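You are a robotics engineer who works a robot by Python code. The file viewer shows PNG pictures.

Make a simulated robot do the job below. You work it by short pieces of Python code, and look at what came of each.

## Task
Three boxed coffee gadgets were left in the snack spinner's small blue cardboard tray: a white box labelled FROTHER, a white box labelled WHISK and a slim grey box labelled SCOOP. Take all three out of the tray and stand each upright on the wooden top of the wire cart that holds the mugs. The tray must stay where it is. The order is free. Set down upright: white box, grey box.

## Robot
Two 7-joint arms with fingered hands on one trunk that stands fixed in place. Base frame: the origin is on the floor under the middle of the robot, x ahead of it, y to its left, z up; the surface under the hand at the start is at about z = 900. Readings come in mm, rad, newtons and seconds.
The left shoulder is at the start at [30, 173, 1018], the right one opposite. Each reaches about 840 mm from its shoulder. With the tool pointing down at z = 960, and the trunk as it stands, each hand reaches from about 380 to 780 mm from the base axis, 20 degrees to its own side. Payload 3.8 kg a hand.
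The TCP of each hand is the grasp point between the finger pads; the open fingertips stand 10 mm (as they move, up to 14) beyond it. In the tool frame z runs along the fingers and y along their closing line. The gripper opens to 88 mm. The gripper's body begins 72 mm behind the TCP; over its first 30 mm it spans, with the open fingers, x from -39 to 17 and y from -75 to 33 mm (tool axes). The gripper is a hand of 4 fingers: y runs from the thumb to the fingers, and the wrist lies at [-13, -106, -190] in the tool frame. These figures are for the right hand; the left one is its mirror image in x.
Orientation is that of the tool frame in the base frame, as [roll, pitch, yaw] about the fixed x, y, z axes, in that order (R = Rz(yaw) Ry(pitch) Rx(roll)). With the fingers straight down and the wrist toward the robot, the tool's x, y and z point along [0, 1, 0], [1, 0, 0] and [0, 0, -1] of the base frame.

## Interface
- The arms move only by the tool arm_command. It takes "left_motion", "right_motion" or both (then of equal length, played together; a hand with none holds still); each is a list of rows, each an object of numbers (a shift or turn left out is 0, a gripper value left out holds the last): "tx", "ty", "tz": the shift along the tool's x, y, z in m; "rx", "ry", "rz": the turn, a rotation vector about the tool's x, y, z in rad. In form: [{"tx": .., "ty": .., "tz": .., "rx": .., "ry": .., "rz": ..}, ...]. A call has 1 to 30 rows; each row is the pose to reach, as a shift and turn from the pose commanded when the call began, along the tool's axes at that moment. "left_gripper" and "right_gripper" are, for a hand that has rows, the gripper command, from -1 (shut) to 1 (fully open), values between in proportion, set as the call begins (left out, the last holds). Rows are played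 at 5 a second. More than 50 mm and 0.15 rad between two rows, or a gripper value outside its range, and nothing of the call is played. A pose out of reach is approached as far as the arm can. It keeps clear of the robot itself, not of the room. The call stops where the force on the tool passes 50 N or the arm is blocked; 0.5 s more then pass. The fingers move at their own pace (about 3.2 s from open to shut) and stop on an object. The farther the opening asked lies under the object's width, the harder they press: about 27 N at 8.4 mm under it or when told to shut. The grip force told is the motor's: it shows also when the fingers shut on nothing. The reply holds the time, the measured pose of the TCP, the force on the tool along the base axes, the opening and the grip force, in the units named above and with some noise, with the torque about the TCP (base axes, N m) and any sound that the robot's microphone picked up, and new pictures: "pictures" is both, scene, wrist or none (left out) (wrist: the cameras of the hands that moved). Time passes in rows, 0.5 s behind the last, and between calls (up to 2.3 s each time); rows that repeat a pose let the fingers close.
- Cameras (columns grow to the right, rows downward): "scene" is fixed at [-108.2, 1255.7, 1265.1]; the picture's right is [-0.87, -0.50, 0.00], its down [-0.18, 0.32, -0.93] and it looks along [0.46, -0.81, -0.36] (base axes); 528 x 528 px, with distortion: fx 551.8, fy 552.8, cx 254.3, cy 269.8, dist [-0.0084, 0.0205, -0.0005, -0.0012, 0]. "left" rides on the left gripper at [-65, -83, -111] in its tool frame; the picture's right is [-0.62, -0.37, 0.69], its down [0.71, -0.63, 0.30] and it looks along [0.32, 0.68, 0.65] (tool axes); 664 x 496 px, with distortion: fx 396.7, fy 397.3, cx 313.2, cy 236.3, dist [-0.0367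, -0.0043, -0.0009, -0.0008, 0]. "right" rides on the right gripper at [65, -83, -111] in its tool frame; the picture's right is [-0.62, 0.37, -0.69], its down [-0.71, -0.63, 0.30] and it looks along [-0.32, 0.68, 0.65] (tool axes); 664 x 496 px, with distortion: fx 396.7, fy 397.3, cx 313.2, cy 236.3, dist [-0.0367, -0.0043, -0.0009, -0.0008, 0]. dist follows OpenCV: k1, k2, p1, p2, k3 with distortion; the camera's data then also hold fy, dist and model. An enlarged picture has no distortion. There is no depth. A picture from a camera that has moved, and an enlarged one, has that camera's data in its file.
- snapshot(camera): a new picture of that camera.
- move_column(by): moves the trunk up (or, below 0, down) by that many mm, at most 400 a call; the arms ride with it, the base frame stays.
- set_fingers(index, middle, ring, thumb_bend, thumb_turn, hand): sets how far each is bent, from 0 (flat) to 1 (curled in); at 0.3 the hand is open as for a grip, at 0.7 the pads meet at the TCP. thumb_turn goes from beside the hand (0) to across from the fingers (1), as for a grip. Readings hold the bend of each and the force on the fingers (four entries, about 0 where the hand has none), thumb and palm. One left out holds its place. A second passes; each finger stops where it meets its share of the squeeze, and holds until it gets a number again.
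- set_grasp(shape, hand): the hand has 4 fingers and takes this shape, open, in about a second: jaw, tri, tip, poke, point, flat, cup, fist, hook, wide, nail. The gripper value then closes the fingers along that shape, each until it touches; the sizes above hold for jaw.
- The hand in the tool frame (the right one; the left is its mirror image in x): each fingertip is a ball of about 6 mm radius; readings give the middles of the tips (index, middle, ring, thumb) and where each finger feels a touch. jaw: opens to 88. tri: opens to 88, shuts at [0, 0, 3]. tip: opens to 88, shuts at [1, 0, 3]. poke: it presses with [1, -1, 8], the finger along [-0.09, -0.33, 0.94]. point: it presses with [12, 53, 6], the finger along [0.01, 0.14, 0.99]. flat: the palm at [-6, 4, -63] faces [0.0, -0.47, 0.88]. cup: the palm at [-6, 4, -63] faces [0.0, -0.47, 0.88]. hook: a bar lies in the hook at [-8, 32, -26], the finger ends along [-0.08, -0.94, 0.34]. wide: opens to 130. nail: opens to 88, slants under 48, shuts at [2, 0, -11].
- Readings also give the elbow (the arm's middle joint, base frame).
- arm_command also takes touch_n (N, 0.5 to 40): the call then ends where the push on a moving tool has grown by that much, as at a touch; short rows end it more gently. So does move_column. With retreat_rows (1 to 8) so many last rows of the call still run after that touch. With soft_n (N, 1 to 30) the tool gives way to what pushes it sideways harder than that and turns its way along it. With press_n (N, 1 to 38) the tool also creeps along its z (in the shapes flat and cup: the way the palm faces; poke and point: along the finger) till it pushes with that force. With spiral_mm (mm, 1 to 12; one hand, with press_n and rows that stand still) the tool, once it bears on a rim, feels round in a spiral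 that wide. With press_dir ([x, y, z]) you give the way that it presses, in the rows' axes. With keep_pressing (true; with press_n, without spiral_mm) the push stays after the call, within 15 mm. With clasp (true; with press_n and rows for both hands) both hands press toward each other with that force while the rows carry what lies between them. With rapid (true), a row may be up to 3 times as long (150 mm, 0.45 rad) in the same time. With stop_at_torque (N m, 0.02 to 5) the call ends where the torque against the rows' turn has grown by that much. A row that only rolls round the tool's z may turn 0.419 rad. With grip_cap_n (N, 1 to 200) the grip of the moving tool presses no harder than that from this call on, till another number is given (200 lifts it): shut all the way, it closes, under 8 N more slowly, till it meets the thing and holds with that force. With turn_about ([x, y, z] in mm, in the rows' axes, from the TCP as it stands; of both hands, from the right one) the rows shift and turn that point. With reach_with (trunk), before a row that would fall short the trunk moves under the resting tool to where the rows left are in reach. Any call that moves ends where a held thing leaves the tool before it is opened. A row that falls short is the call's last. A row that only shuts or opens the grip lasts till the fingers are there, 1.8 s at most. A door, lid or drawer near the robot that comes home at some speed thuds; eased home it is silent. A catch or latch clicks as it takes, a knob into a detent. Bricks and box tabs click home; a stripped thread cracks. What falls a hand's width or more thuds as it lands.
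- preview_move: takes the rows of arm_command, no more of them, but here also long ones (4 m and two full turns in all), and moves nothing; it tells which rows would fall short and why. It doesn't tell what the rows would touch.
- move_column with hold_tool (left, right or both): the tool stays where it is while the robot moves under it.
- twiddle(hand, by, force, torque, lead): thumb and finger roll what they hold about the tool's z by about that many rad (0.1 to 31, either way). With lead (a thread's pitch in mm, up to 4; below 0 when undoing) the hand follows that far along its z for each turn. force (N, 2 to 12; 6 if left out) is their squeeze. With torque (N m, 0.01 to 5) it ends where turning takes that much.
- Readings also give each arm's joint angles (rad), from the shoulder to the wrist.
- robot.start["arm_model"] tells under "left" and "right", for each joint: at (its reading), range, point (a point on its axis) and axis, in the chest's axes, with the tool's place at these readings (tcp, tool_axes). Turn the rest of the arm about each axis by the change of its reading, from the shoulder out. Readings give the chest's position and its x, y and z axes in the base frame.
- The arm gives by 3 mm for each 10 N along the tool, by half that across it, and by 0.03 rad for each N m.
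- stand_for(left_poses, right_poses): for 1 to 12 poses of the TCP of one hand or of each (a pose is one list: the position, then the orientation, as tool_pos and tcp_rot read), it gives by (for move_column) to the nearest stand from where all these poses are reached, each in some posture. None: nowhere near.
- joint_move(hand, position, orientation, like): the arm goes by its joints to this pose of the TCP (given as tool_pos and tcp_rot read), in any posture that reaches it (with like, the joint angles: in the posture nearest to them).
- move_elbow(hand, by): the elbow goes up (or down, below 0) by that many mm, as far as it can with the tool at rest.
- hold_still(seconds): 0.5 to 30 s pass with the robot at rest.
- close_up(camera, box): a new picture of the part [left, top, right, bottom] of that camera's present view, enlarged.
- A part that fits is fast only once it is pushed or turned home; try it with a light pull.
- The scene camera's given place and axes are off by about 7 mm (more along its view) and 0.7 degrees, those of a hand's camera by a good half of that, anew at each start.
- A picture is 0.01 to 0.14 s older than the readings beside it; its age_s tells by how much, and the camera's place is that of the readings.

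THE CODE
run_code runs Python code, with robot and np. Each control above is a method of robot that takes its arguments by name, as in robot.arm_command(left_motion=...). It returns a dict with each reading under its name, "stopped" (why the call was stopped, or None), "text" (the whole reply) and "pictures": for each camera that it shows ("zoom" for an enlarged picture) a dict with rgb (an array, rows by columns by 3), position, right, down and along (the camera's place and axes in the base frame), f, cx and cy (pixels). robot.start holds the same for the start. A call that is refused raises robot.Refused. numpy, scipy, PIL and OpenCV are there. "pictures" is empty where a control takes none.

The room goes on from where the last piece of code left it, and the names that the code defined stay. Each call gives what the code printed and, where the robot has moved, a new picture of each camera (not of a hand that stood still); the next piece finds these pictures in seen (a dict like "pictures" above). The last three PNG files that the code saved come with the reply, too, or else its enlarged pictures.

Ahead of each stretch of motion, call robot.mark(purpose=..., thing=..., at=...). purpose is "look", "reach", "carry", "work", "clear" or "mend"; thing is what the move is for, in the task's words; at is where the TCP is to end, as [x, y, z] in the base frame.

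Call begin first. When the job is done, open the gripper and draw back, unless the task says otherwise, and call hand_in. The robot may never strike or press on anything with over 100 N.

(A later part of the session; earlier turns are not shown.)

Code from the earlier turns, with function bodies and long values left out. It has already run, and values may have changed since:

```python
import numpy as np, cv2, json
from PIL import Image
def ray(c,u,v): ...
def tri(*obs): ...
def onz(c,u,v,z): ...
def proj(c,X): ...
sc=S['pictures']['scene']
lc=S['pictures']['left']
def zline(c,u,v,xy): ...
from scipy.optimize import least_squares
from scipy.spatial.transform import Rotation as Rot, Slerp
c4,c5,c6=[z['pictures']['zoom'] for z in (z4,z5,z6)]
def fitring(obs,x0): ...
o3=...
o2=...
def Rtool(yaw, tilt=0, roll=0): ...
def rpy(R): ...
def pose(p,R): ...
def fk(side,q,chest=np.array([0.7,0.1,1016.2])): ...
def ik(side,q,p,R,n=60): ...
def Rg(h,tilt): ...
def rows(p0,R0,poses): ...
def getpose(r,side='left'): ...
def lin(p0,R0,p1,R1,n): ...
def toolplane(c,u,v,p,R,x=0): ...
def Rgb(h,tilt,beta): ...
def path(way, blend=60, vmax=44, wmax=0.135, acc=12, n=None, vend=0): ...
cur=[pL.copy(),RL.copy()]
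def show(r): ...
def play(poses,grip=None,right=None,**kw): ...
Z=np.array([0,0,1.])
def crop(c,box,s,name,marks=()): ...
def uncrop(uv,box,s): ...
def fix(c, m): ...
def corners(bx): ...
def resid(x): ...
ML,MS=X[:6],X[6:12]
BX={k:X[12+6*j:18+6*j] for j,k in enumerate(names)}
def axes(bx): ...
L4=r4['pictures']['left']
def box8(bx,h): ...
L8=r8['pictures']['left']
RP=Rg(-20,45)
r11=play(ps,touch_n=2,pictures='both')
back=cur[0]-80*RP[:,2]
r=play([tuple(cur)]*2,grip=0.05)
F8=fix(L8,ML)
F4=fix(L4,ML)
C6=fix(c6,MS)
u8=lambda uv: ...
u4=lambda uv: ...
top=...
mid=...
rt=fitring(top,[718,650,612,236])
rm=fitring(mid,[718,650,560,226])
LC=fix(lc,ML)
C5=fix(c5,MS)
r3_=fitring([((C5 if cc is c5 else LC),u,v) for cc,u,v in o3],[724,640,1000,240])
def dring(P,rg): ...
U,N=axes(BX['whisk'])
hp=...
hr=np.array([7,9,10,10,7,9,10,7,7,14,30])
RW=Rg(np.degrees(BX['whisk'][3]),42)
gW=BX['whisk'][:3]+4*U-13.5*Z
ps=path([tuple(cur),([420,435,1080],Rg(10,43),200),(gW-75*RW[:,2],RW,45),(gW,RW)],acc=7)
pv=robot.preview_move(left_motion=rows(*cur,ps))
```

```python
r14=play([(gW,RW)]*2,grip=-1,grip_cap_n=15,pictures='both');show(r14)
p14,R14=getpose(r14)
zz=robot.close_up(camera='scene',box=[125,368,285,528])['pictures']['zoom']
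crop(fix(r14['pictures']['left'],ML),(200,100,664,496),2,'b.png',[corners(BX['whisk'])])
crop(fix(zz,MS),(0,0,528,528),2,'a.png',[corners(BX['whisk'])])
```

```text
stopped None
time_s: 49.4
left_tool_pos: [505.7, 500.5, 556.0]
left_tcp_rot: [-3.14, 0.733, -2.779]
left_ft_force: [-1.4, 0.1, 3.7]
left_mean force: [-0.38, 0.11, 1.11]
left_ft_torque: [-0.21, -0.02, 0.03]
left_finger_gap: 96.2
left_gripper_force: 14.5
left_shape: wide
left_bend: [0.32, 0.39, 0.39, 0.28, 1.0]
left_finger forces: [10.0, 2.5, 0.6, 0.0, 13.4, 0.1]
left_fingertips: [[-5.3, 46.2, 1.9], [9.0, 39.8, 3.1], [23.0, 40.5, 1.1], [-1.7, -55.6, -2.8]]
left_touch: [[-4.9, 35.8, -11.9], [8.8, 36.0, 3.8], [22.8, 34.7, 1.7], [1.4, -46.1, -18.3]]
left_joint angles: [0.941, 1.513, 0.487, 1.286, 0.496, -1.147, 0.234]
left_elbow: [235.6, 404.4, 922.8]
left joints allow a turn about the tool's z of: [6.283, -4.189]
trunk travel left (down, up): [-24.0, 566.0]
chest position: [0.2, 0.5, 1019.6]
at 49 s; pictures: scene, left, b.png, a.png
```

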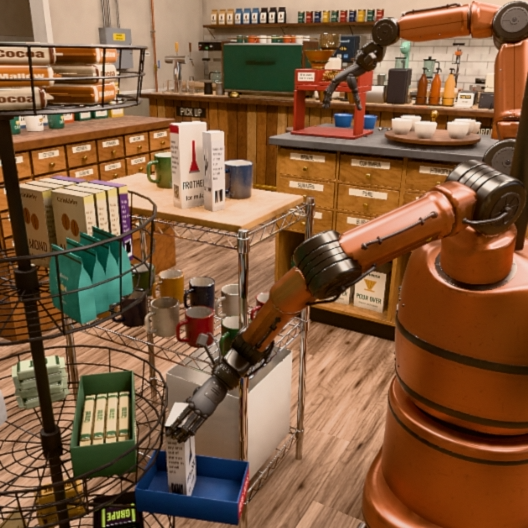

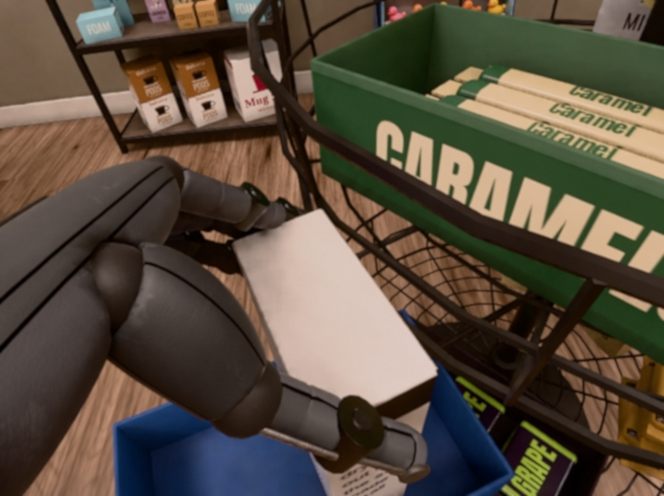

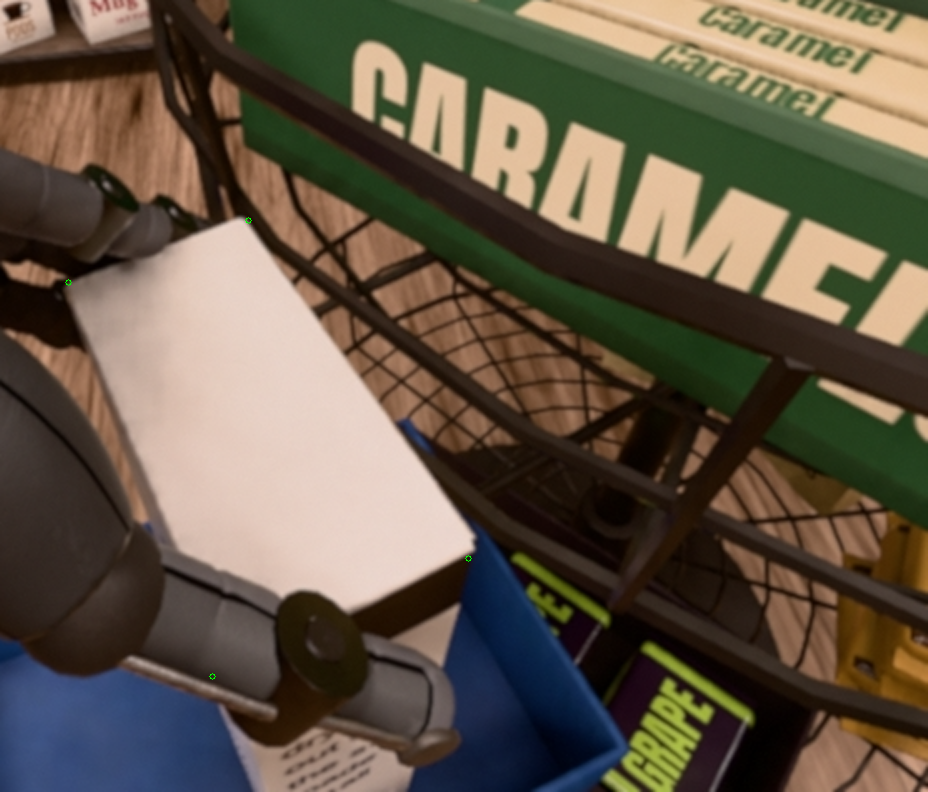

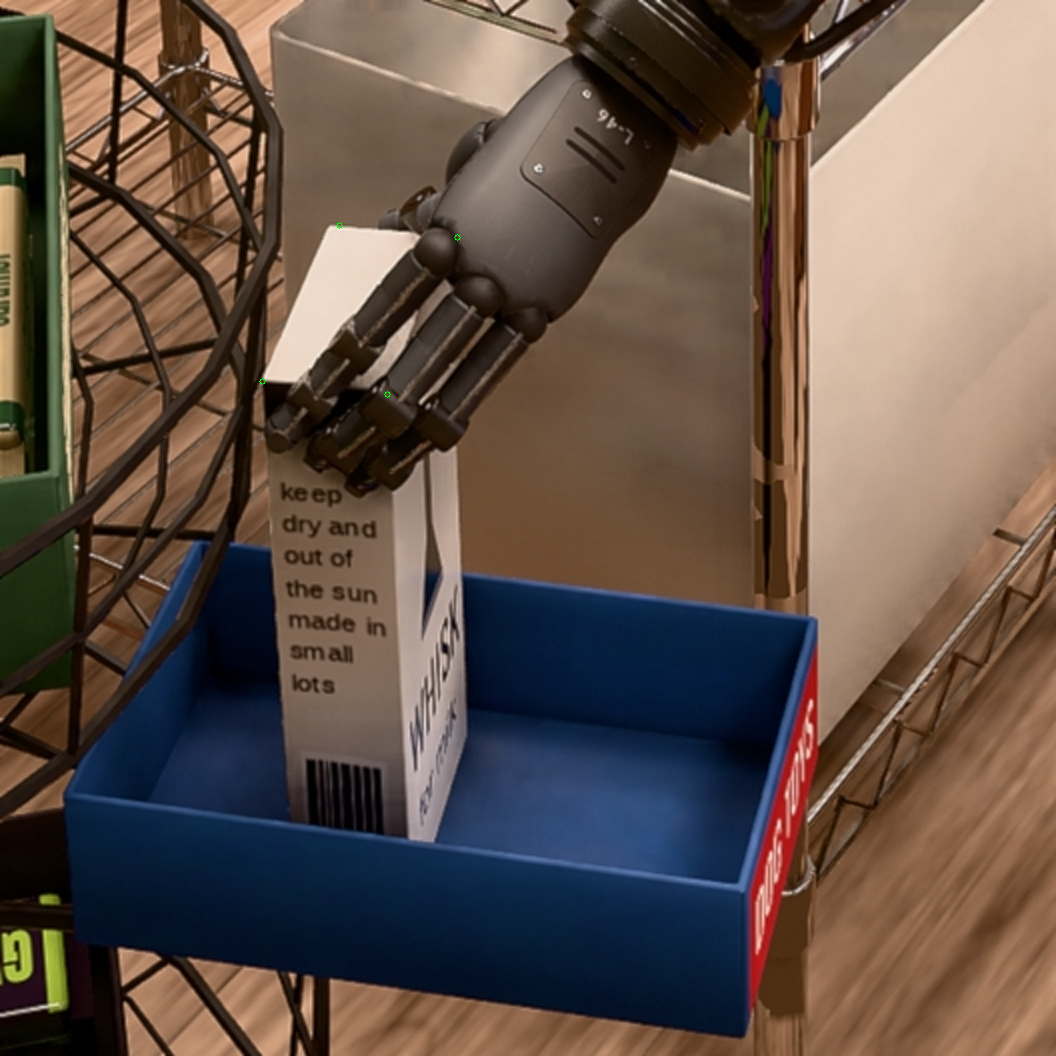

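```python
BTW=(box8(BX['whisk'],205)-p14)@R14
PLW=np.array([585.,135,1092])
robot.mark(purpose='carry',thing='white box labelled WHISK',at=[float(v) for v in PLW])
ps=path([tuple(cur),(gW+10*Z-2*U,RW,7),(gW+20*Z-45*U,RW)],acc=5)
r15=play(ps,pictures='both');show(r15)
p15,R15=getpose(r15)
zz=robot.close_up(camera='scene',box=[125,368,285,528])['pictures']['zoom']
crop(fix(r15['pictures']['left'],ML),(200,100,664,496),2,'b.png',[p15+BTW@R15.T])
crop(fix(zz,MS),(0,0,528,528),2,'a.png',[p15+BTW@R15.T])
```

```text
stopped None
time_s: 51.7
left_tool_pos: [465.0, 482.1, 576.0]
left_tcp_rot: [3.139, 0.732, -2.786]
left_ft_force: [-0.4, 0.1, -1.7]
left_ft_torque: [0.04, -0.01, 0.0]
left_finger_gap: 85.1
left_gripper_force: 14.7
left_shape: wide
left_bend: [0.36, 0.4, 0.41, 0.38, 0.98]
left_finger forces: [4.0, 4.4, 2.3, 0.1, 11.4, 0.1]
left_fingertips: [[-4.6, 40.8, 5.3], [9.5, 39.4, 3.9], [23.4, 38.9, 0.0], [0.1, -51.4, -0.2]]
left_touch: [[-5.5, 35.4, 0.7], [10.2, 35.1, 4.3], [23.5, 35.1, -0.1], [-0.2, -45.2, -9.2]]
left_joint angles: [1.011, 1.414, 0.483, 1.569, 0.449, -1.288, 0.323]
left_elbow: [215.0, 429.2, 943.1]
left joints allow a turn about the tool's z of: [5.934, -4.189]
trunk travel left (down, up): [-24.0, 566.0]
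chest position: [1.2, -0.1, 1016.3]
at 52 s; pictures: scene, left, b.png, a.png
```

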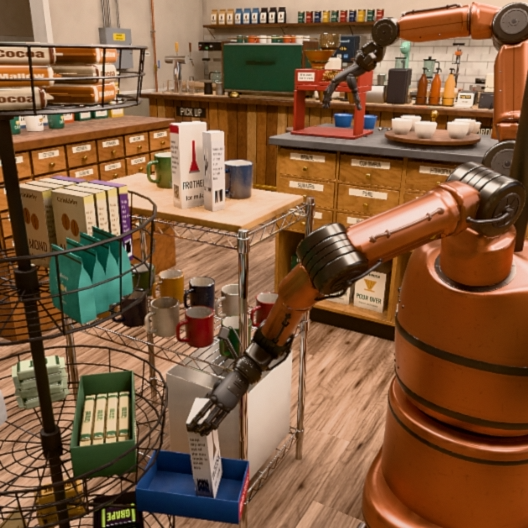

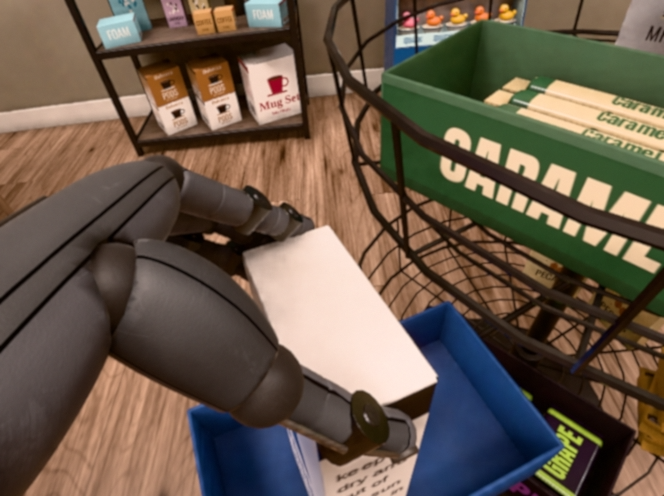

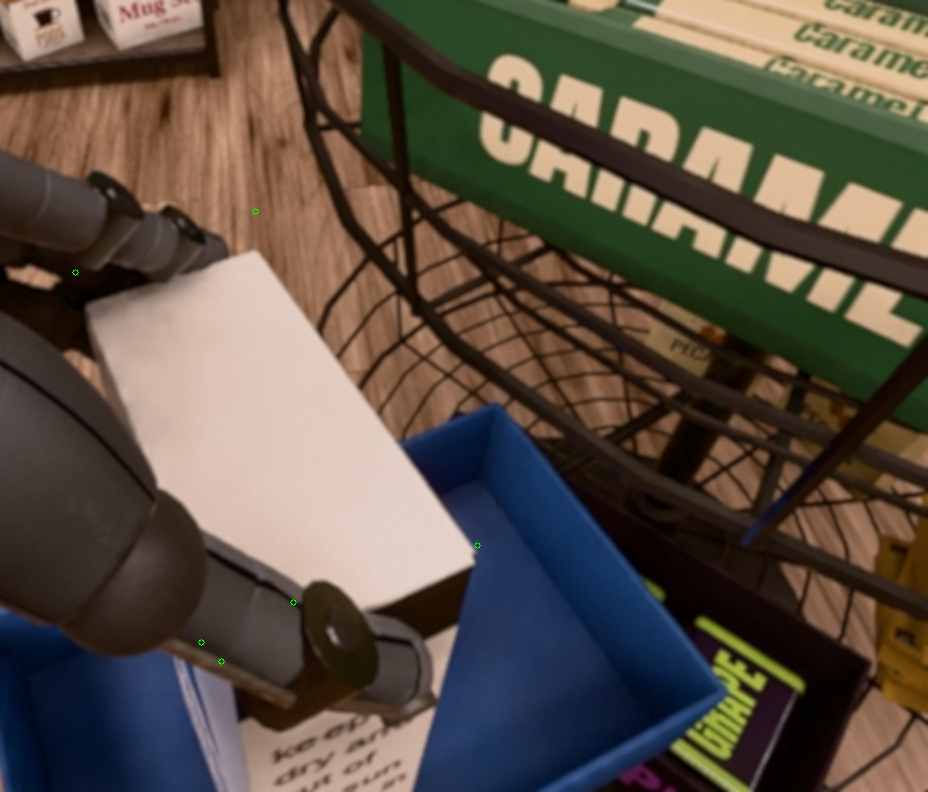

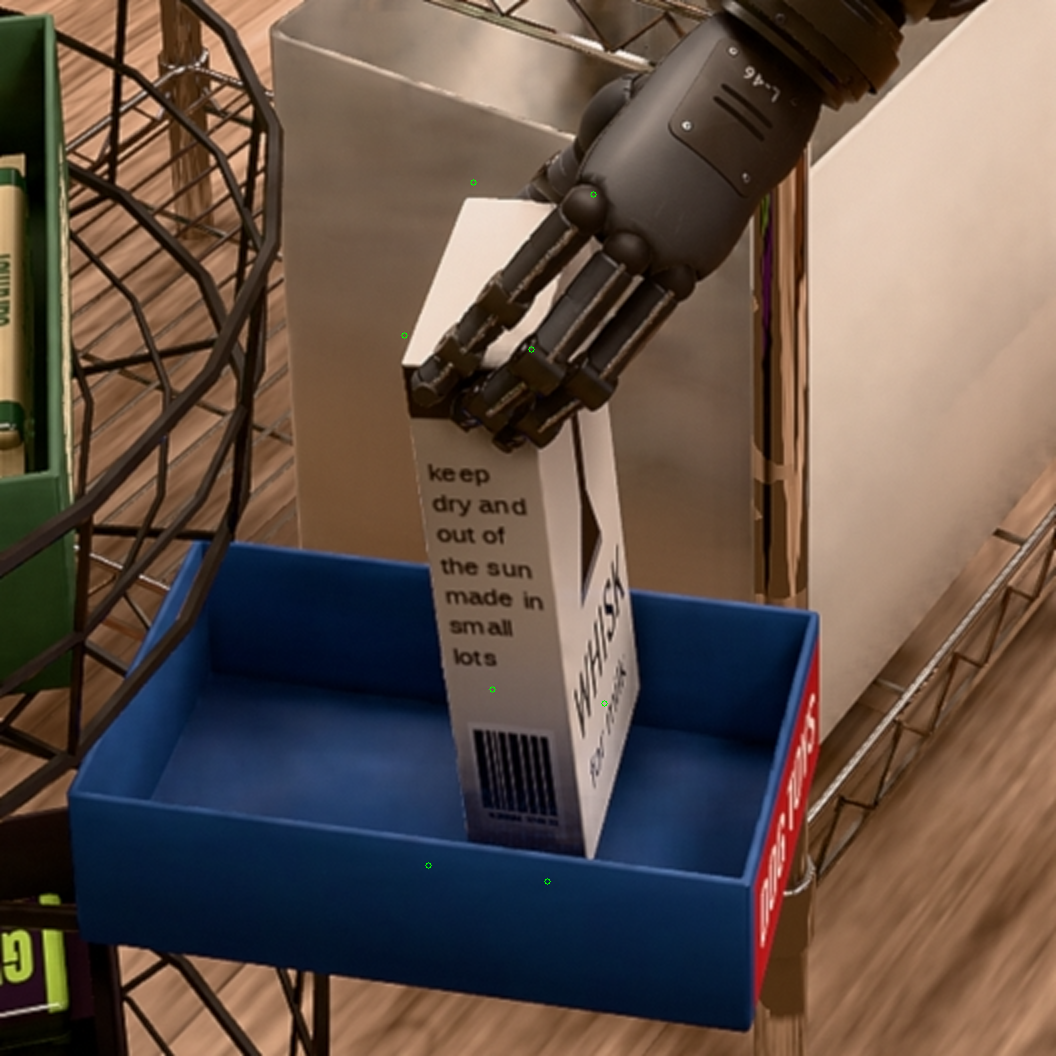

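```python
def fitbox(ptobs,edgeobs,x0,dims=(39.3,81.4,205)):
    t,w,h=dims;B=box8([0,0,0,0,t,w],h)
    def res(x):
        P=x[:3]+B@Rot.from_euler('ZYX',x[3:],degrees=True).as_matrix().T;o=[]
        for c_,i,uv,sg in ptobs: o+=list((proj(c_,P[i])[0]-uv)/sg)
        for c_,i,j,uv,sg in edgeobs:
            p,d=ray(c_,*uv);nn=np.cross(P[i]-p,P[j]-p);o.append(nn@d/np.linalg.norm(nn)*c_['f']/sg)
        return o
    s=least_squares(res,x0);Rb=Rot.from_euler('ZYX',s.x[3:],degrees=True).as_matrix()
    print('fit',s.x,'res',s.fun,'sd',np.sqrt(np.diag(np.linalg.inv(s.jac.T@s.jac))))
    return s.x[:3],Rb,s.x[:3]+B@Rb.T
FS=fix(zz,MS);FL=fix(r15['pictures']['left'],ML)
us=lambda uv:uncrop(uv,(0,0),2);ul=lambda uv:uncrop(uv,(200,100),2)
pb,Rb,PB=fitbox([(FS,0,us((467,197)),1.5),(FS,3,us((402,364)),1.5),(FS,5,us((640,692)),2),(FL,3,ul((256,251)),2),(FL,2,ul((85,305)),2),(FL,0,ul((476,560)),2)],
 [(FS,3,7,us((468,842)),1),(FS,2,6,us((540,455)),1),(FS,2,6,us((586,856)),1),(FS,1,5,us((611,412)),1),(FS,5,6,us((593,857)),1),(FL,0,4,ul((414,790)),2),(FL,1,5,ul((248,790)),3)],[461,480,583,22,4,-4])
T=p15+np.array(r15['left_touch'])@R15.T;Tp=p15+np.array(r15['left_fingertips'])@R15.T
print('touch in box',(T-pb)@Rb);print('tips in box',(Tp-pb)@Rb);print(PB)
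Ut,Nt=axes(BX['tray']);print('bottom in tray',np.stack([(PB[4:]-BX['tray'][:3])@Ut,(PB[4:]-BX['tray'][:3])@Nt],1))
s1=robot.snapshot(camera='left');print(s1['text'][:900])
crop(fix(s1['pictures']['left'],ML),(200,100,664,496),2,'b.png',[PB])
```

```text
fit [463.2 477.3 579.5  20.9   3.1  -3.2] res [ 1.1  0.4  0.9  0.5 -0.2 -0.6  0.6 -0.6  0.3 -0.5  0.3  0.1 -0.3  0.1
  0.  -0.2  0.4 -0.3  0.7] sd [0.4 0.4 0.5 0.4 0.2 0.4]
touch in box [[  8.2  39.1   2.3]
 [ -0.4  39.7 -11.3]
 [-12.9  40.1 -17.6]
 [ -3.2 -41.5   0.9]]
tips in box [[ 10.9  44.7  -1.2]
 [ -0.1  43.9 -10.3]
 [-12.7  43.9 -17.4]
 [  2.9 -47.3  -6. ]]
[[496.2 446.4 580.7]
 [459.5 432.4 582.8]
 [430.3 508.2 578.3]
 [466.9 522.3 576.2]
 [490.  431.9 376.3]
 [453.4 417.9 378.4]
 [424.1 493.7 373.9]
 [460.8 507.8 371.8]]
bottom in tray [[ -7.1 -59.5]
 [-46.3 -60.5]
 [-48.8  20.7]
 [ -9.6  21.8]]
taken
at 52 s; pictures: b.png
```

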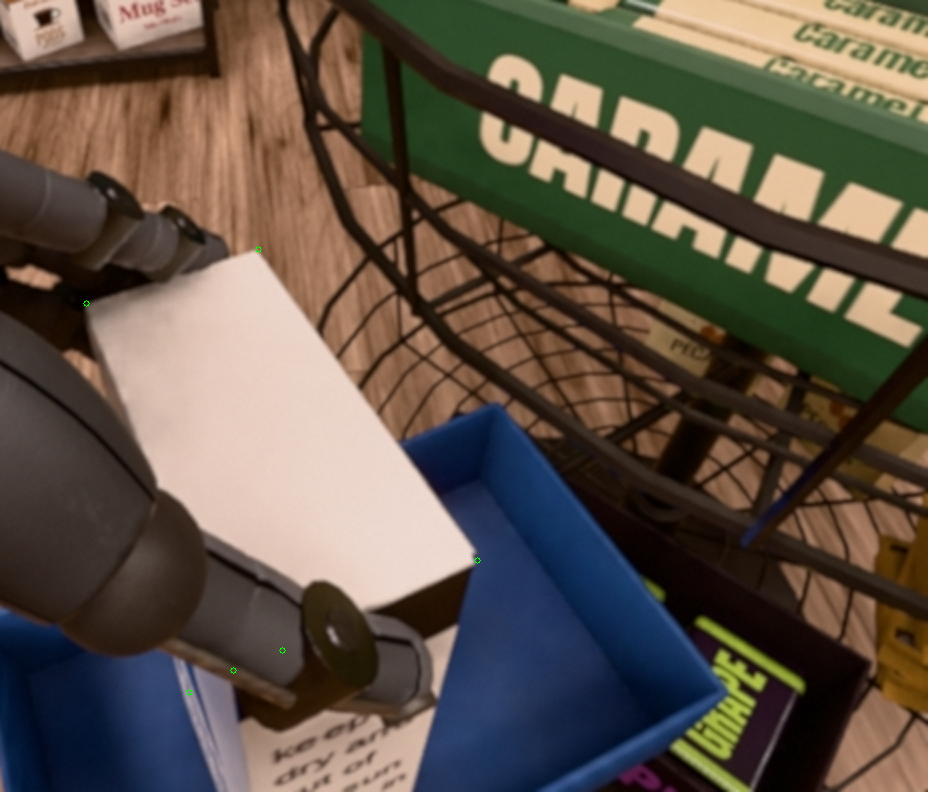

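```python
BTW=(PB-p15)@R15
Rc=Rot.from_euler('z',20.9,degrees=True).as_matrix()@Rb.T
RW2=Rc@RW
L15=r15['pictures']['left']
ps=path([tuple(cur),(cur[0]-28*U+8*Z+3*N,RW2)],acc=6)
r16=play(ps,pictures='both');show(r16)
p16,R16=getpose(r16)
zz=robot.close_up(camera='scene',box=[125,368,285,528])['pictures']['zoom']
crop(fix(r16['pictures']['left'],ML),(200,100,664,496),2,'b.png',[p16+BTW@R16.T])
crop(fix(zz,MS),(0,0,528,528),2,'a.png',[p16+BTW@R16.T])
```

```text
stopped None
time_s: 53.2
left_tool_pos: [436.1, 471.4, 582.8]
left_tcp_rot: [3.066, 0.78, -2.837]
left_ft_force: [0.0, -0.7, -2.2]
left_ft_torque: [0.03, 0.01, 0.02]
left_finger_gap: 85.1
left_gripper_force: 14.6
left_shape: wide
left_bend: [0.36, 0.4, 0.41, 0.38, 0.98]
left_finger forces: [3.8, 4.6, 2.3, 0.0, 11.5, 0.0]
left_fingertips: [[-4.6, 40.8, 5.3], [9.5, 39.4, 3.9], [23.4, 38.9, 0.0], [0.1, -51.4, -0.2]]
left_touch: [[-3.8, 35.6, -0.6], [8.9, 35.2, 3.9], [23.1, 35.5, 0.5], [-0.2, -44.9, -8.9]]
left_joint angles: [1.03, 1.405, 0.442, 1.686, 0.372, -1.419, 0.415]
left_elbow: [208.0, 433.2, 943.5]
left joints allow a turn about the tool's z of: [5.76, -4.014]
trunk travel left (down, up): [-24.0, 566.0]
chest position: [1.1, -0.1, 1016.4]
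at 53 s; pictures: scene, left, b.png, a.png
```

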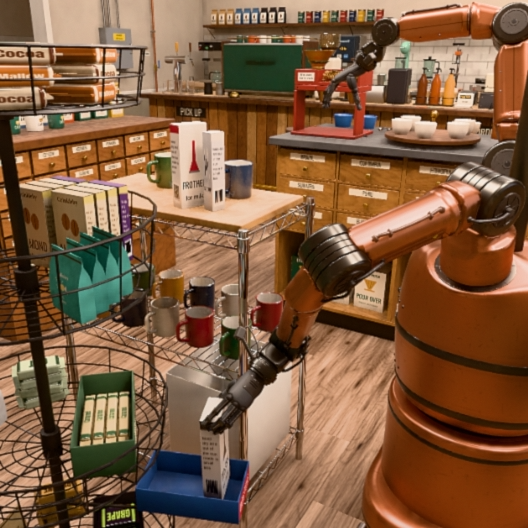

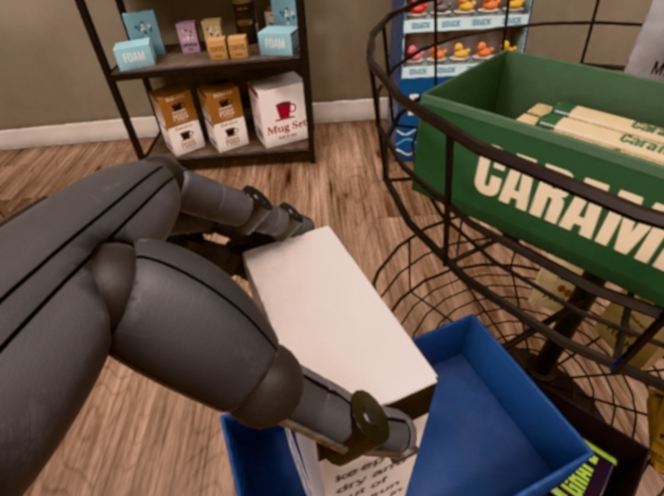

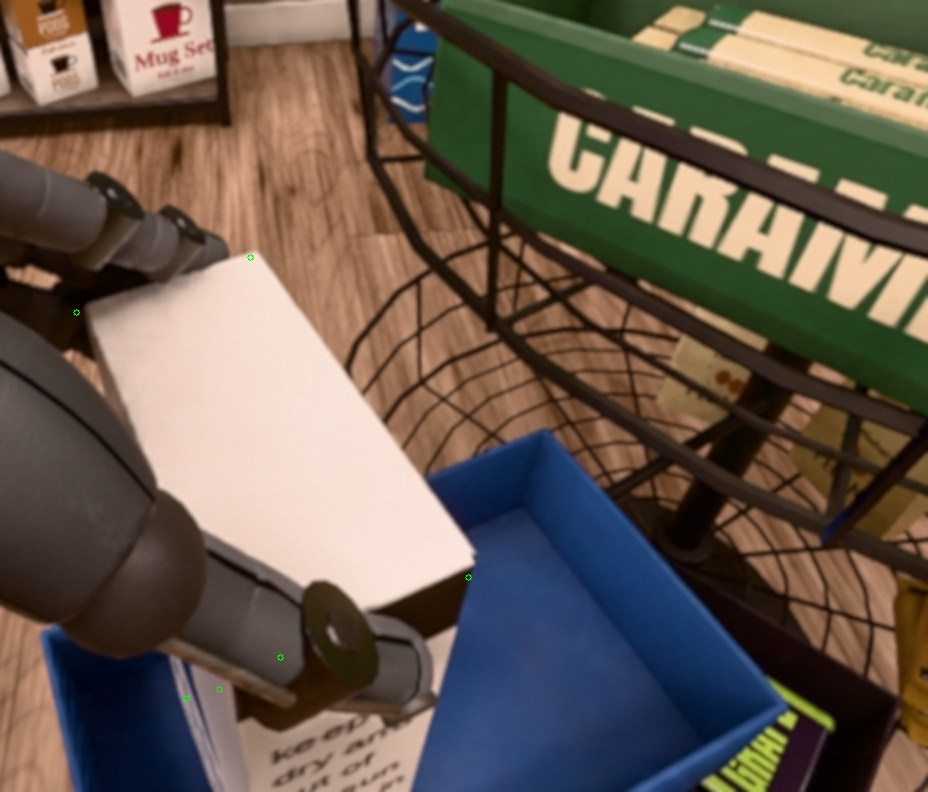

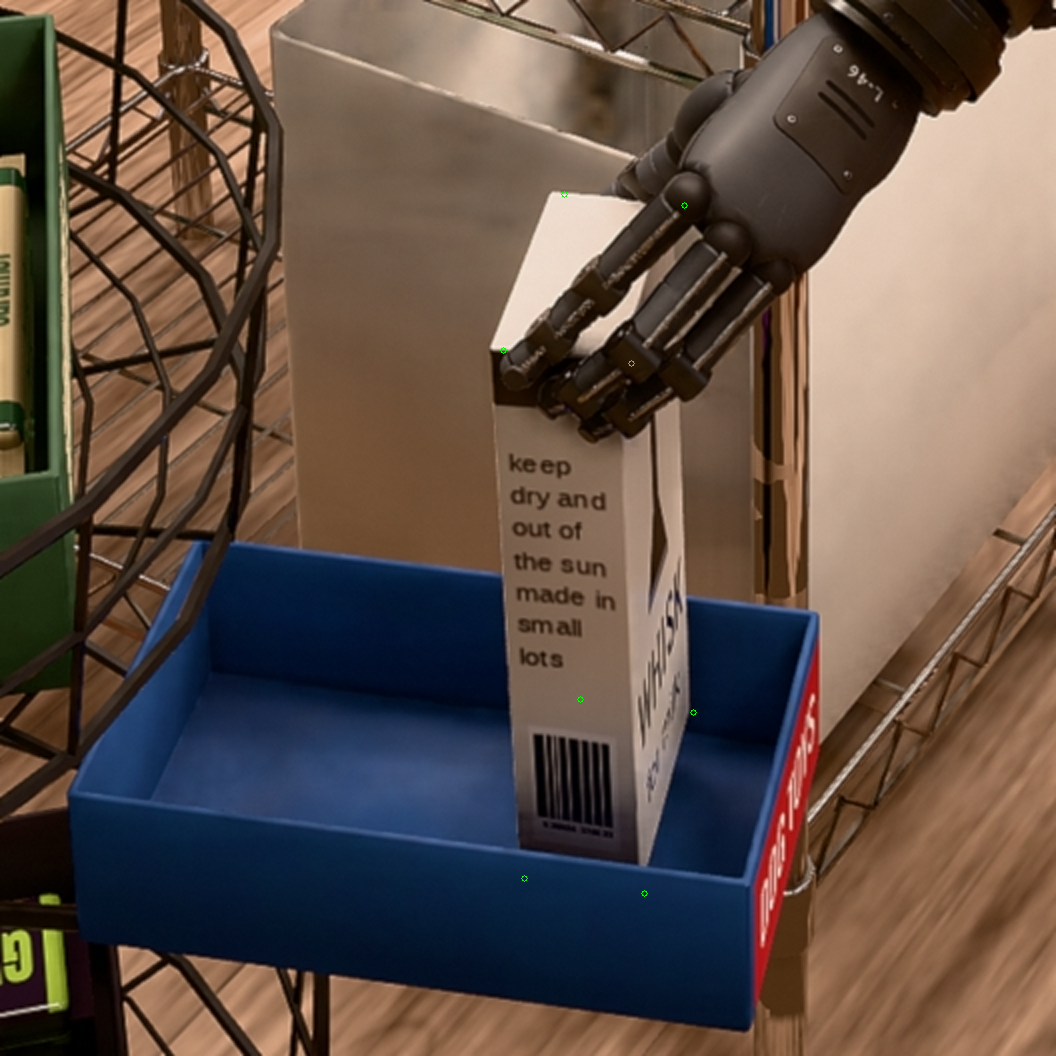

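```python
Rz=lambda d:Rot.from_euler('z',d,degrees=True).as_matrix()
RP=Rz(-41)@RW2;PLW=np.array([584.,138,1100])
ps=path([tuple(cur),(cur[0]+90*Z,RW2,40),([425,435,1142],Rz(-12)@RW2,160),([584,138,1142],RP,25),([584,138,1117],RP)],acc=7,vmax=40,wmax=0.12)
pv=robot.preview_move(left_motion=rows(*cur,ps));print(len(ps),pv['text'])
if 'short' not in pv['text']:
    robot.mark(purpose='carry',thing='white box labelled WHISK',at=[float(v) for v in PLW])
    r17=play(ps,pictures='both');show(r17)
    p17,R17=getpose(r17)
    zz=robot.close_up(camera='scene',box=[160,95,290,225])['pictures']['zoom']
    crop(fix(zz,MS),(0,0,528,528),2,'a.png',[p17+BTW@R17.T])
    crop(fix(r17['pictures']['left'],ML),(200,100,664,496),2,'b.png',[p17+BTW@R17.T])
    print(p17+BTW@R17.T)
```

```text
27 every row is in reach
left fingertips at the last pose, as now bent (base frame): [[606.0, 174.0, 1120.0], [594.0, 177.0, 1110.0], [583.0, 181.0, 1104.0], [567.0, 90.0, 1115.0]]
stopped None
time_s: 59.7
left_tool_pos: [583.7, 137.8, 1117.8]
left_tcp_rot: [3.067, 0.784, 2.734]
left_ft_force: [-0.3, 0.3, -1.7]
left_ft_torque: [0.01, -0.02, -0.01]
left_finger_gap: 73.8
left_gripper_force: 14.9
left_shape: wide
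left_bend: [0.37, 0.4, 0.41, 0.37, 0.97]
left_finger forces: [4.1, 8.0, 2.6, 0.0, 15.1, 0.0]
left_fingertips: [[-4.6, 40.8, 5.3], [9.4, 39.4, 4.2], [23.3, 37.5, 0.3], [-0.8, -50.2, 0.9]]
left_touch: [[-5.0, 36.0, 1.2], [9.2, 34.5, 4.1], [23.0, 34.0, 1.3], [-0.5, -44.6, -9.1]]
left_joint angles: [0.431, 0.588, 1.159, 1.761, 1.323, -1.4, -0.565]
left_elbow: [217.5, 308.7, 1244.4]
left joints allow a turn about the tool's z of: [4.887, -4.712]
trunk travel left (down, up): [-24.0, 566.0]
chest position: [1.0, -0.3, 1018.0]
[[ 583.7   90.3 1121.1]
 [ 546.7  103.7 1121.1]
 [ 574.4  180.2 1120.7]
 [ 611.3  166.8 1120.7]
 [ 583.4   89.3  916.1]
 [ 546.4  102.7  916.1]
 [ 574.1  179.2  915.7]
 [ 611.1  165.9  915.7]]
at 60 s; pictures: scene, left, a.png, b.png
```

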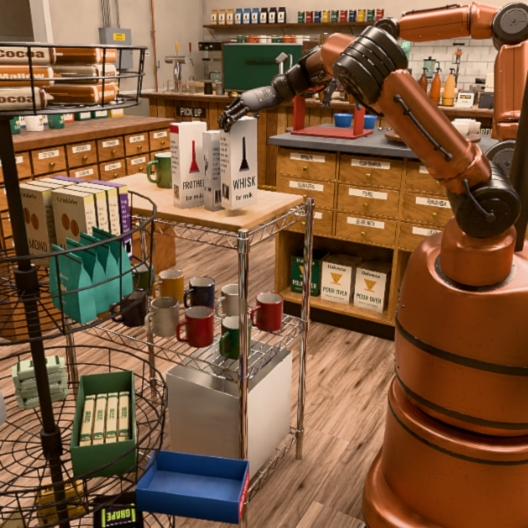

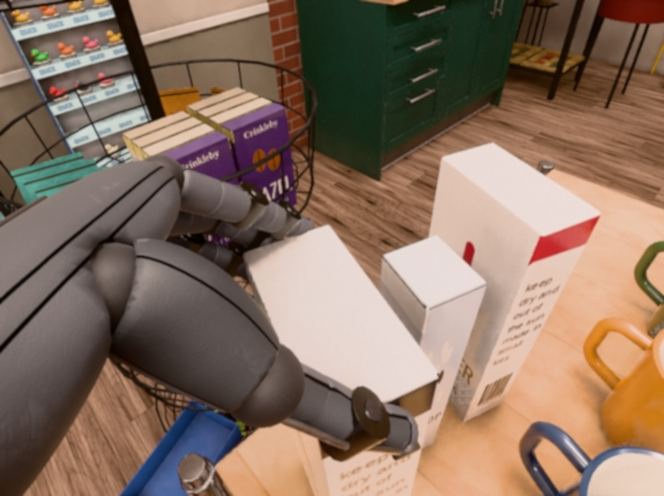

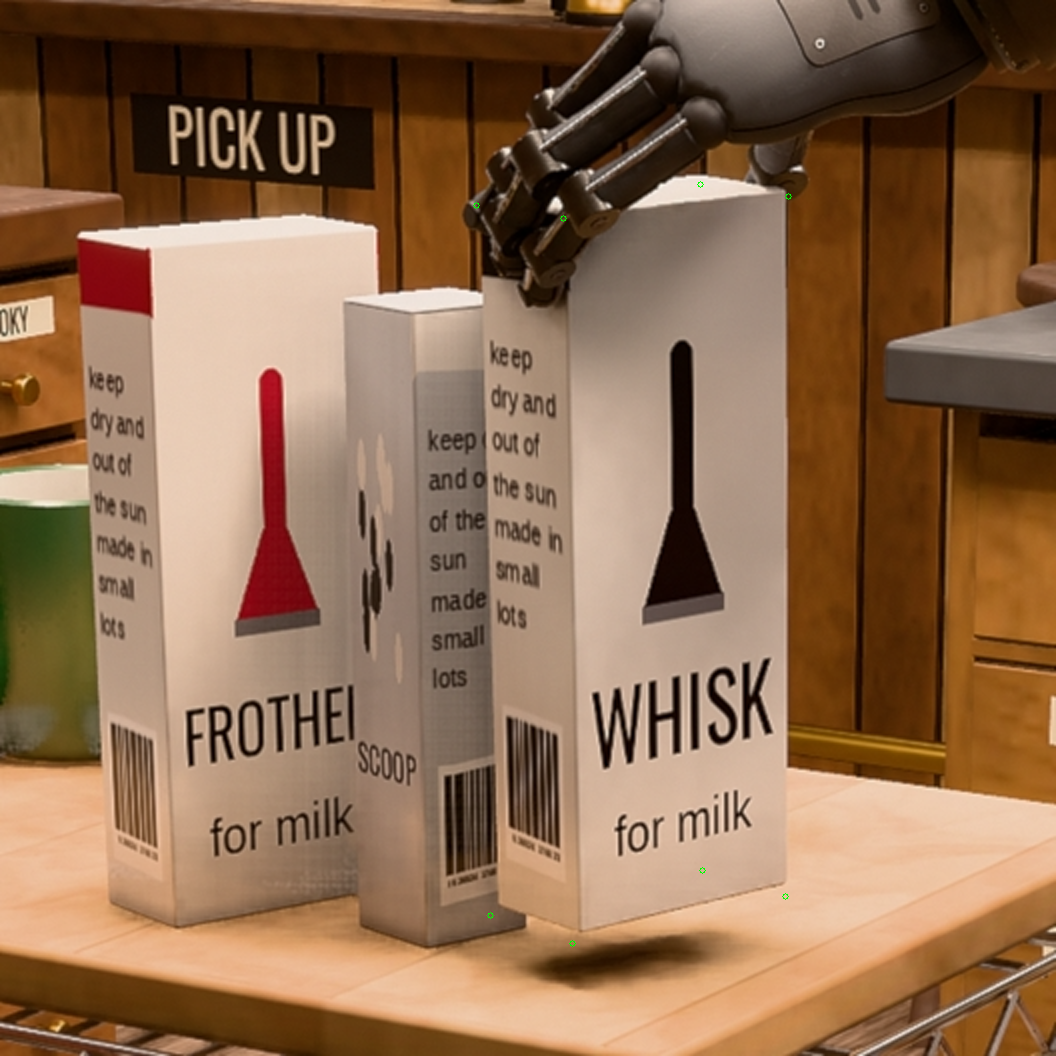

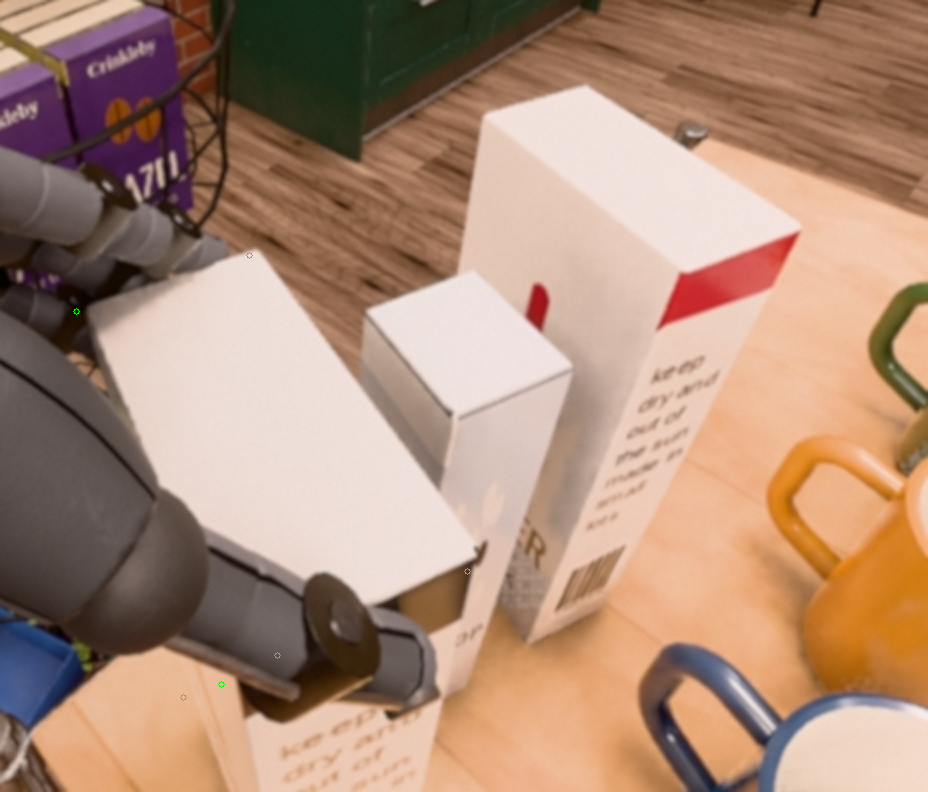

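```python
ps=[(np.array([584.,138,z]),RP) for z in (1113,1109,1106,1104,1102.5,1101,1099.5,1098,1096.5,1095,1093.5,1092,1090.5)]
r18=play(ps,touch_n=2,pictures='both');show(r18)
zz=robot.close_up(camera='scene',box=[160,95,290,225])
```

```text
stopped stopped in row 9 (left hand): the force on the tool changed by as much as was asked; the commanded pose now lies on the row's line, as far along as the tool got
time_s: 62.0
left_tool_pos: [583.9, 139.8, 1100.6]
left_tcp_rot: [3.067, 0.784, 2.734]
left_ft_force: [1.3, -1.0, -0.7]
left_ft_torque: [0.02, 0.0, 0.03]
left_finger_gap: 73.8
left_gripper_force: 14.8
left_shape: wide
left_bend: [0.37, 0.4, 0.41, 0.37, 0.97]
left_finger forces: [4.2, 7.9, 2.5, 0.0, 15.5, 0.1]
left_fingertips: [[-4.6, 40.8, 5.3], [9.4, 39.4, 4.2], [22.3, 38.9, 0.5], [-0.8, -50.2, 0.9]]
left_touch: [[-5.1, 35.5, 1.1], [8.5, 34.5, 4.0], [22.9, 33.6, 1.3], [-1.0, -45.4, -8.1]]
left_joint angles: [0.443, 0.599, 1.138, 1.805, 1.299, -1.384, -0.518]
left_elbow: [218.8, 313.6, 1242.3]
left joints allow a turn about the tool's z of: [4.887, -4.712]
trunk travel left (down, up): [-25.0, 565.0]
chest position: [0.9, -0.3, 1018.0]
stopped in row 9 (left hand): the force on the tool changed by as much as was asked; the commanded pose now lies on the row's line, as far along as the tool got
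at 62 s; pictures: scene, left, 084_zoom.png
```

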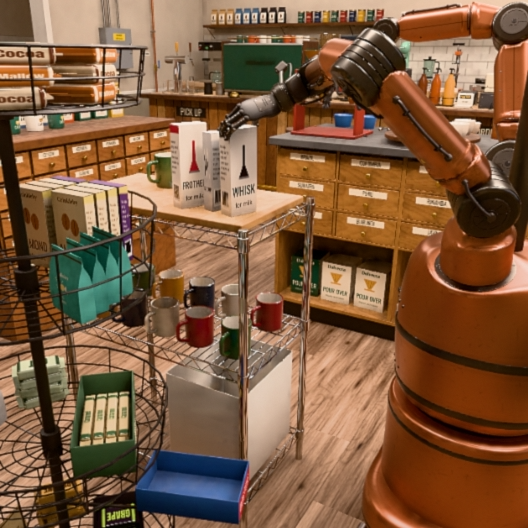

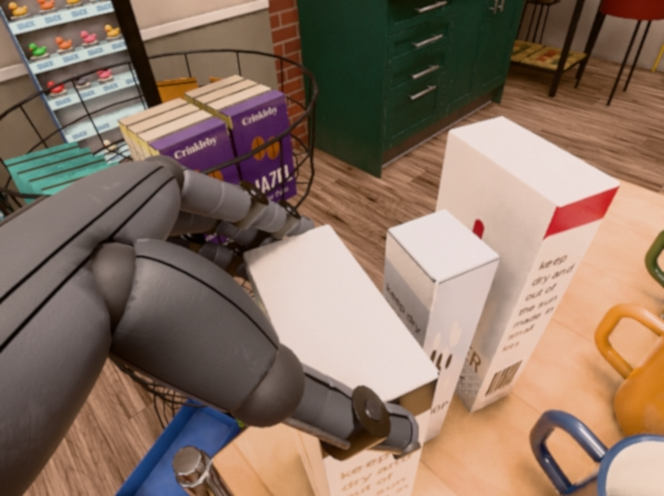

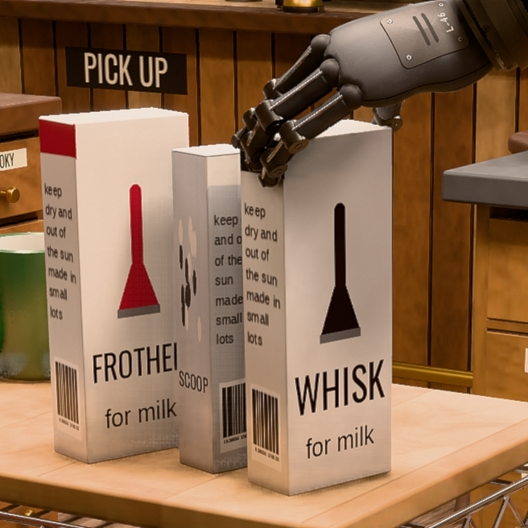

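```python
cur[0],cur[1]=np.array(r18['left_tool_pos'],float),RP
aP=Rg(-20,45)[:,2]
back=np.array([480.,205,1200])
robot.mark(purpose='clear',thing='white box labelled WHISK',at=[float(v) for v in back])
r=play([tuple(cur)]*2,grip=0.72);print(r['left_finger_gap'],r['left_finger forces'],r['left_tool_pos'],r['time_s'],r['stopped'])
if r['left_finger_gap']>100:
    r19=play(path([tuple(cur),(cur[0]-70*aP,RP,30),(back,RP)],acc=10),grip=1,pictures='both');show(r19)
    zz=robot.close_up(camera='scene',box=[135,90,315,270])['pictures']['zoom']
    crop(zz,(0,0,528,528),2,'a.png')
    z0=robot.close_up(camera='scene',box=[0,264,264,528])['pictures']['zoom']
    crop(fix(z0,MS),(0,0,528,528),1,'b.png',[corners(BX['tray'])])
    Image.fromarray(np.hstack([sc['rgb'],r19['pictures']['scene']['rgb']])).save('c.png')
```

```text
105.9 [0.1, 0.0, 0.1, 0.0, 0.0, 0.0] [584.1, 139.9, 1100.7] 63.4 None
stopped None
time_s: 65.6
left_tool_pos: [480.2, 204.9, 1200.3]
left_tcp_rot: [3.059, 0.782, 2.728]
left_ft_force: [0.5, -0.9, -0.3]
left_ft_torque: [-0.01, 0.0, 0.01]
left_finger_gap: 129.8
left_gripper_force: 0.1
left_shape: wide
left_bend: [0.13, 0.15, 0.12, 0.0, 1.0]
left_finger forces: [0.1, 0.0, 0.1, 0.0, 0.0, 0.0]
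left_fingertips: [[-5.1, 70.0, -12.5], [8.9, 71.1, -10.8], [23.0, 73.1, -14.7], [-0.4, -71.0, -13.3]]
left_joint angles: [1.325, 0.278, 1.977, 1.936, 1.632, -1.299, -0.761]
left_elbow: [78.1, 341.6, 1287.1]
left joints allow a turn about the tool's z of: [1.571, -0.349]
trunk travel left (down, up): [-25.0, 565.0]
chest position: [0.8, -0.4, 1018.0]
at 66 s; pictures: scene, left, a.png, b.png, c.png
```

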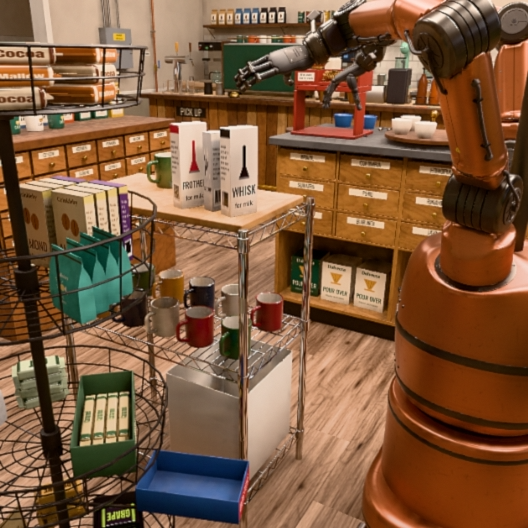

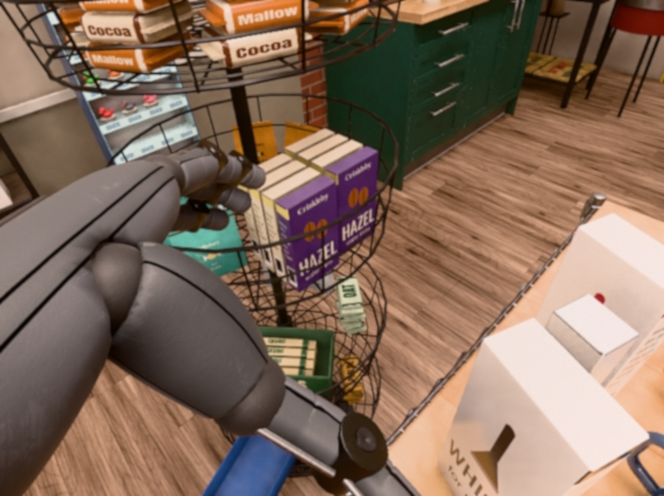

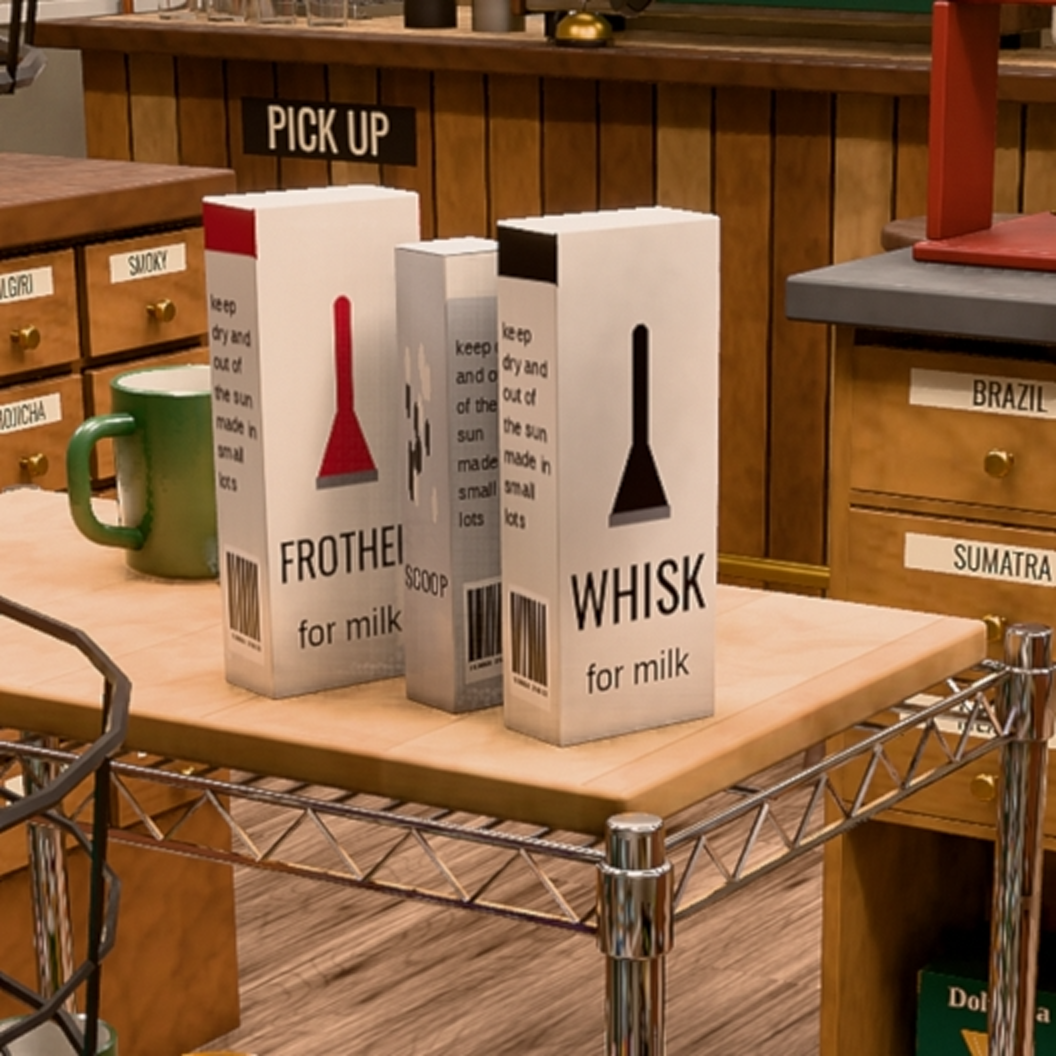

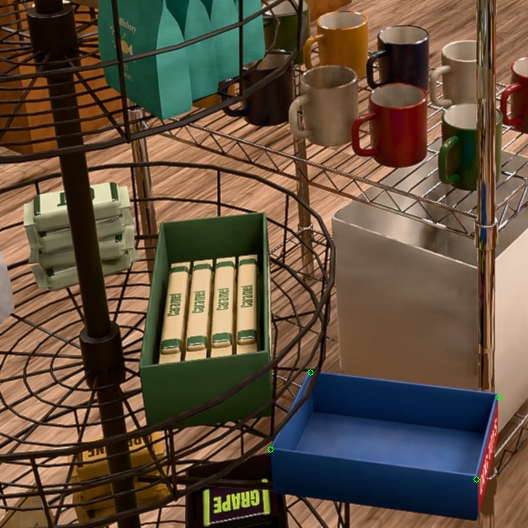

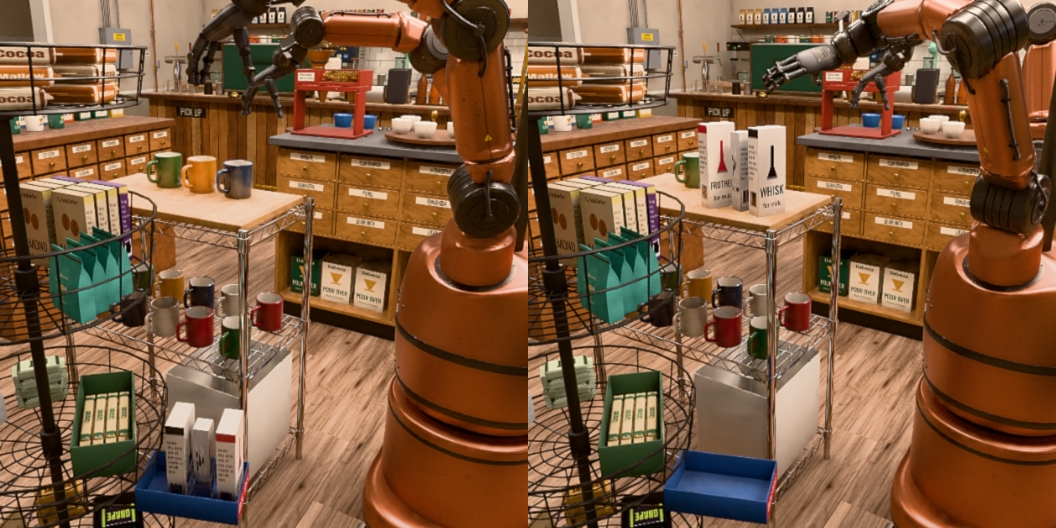

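Request:
hand_in()

```text
Handed in.
```

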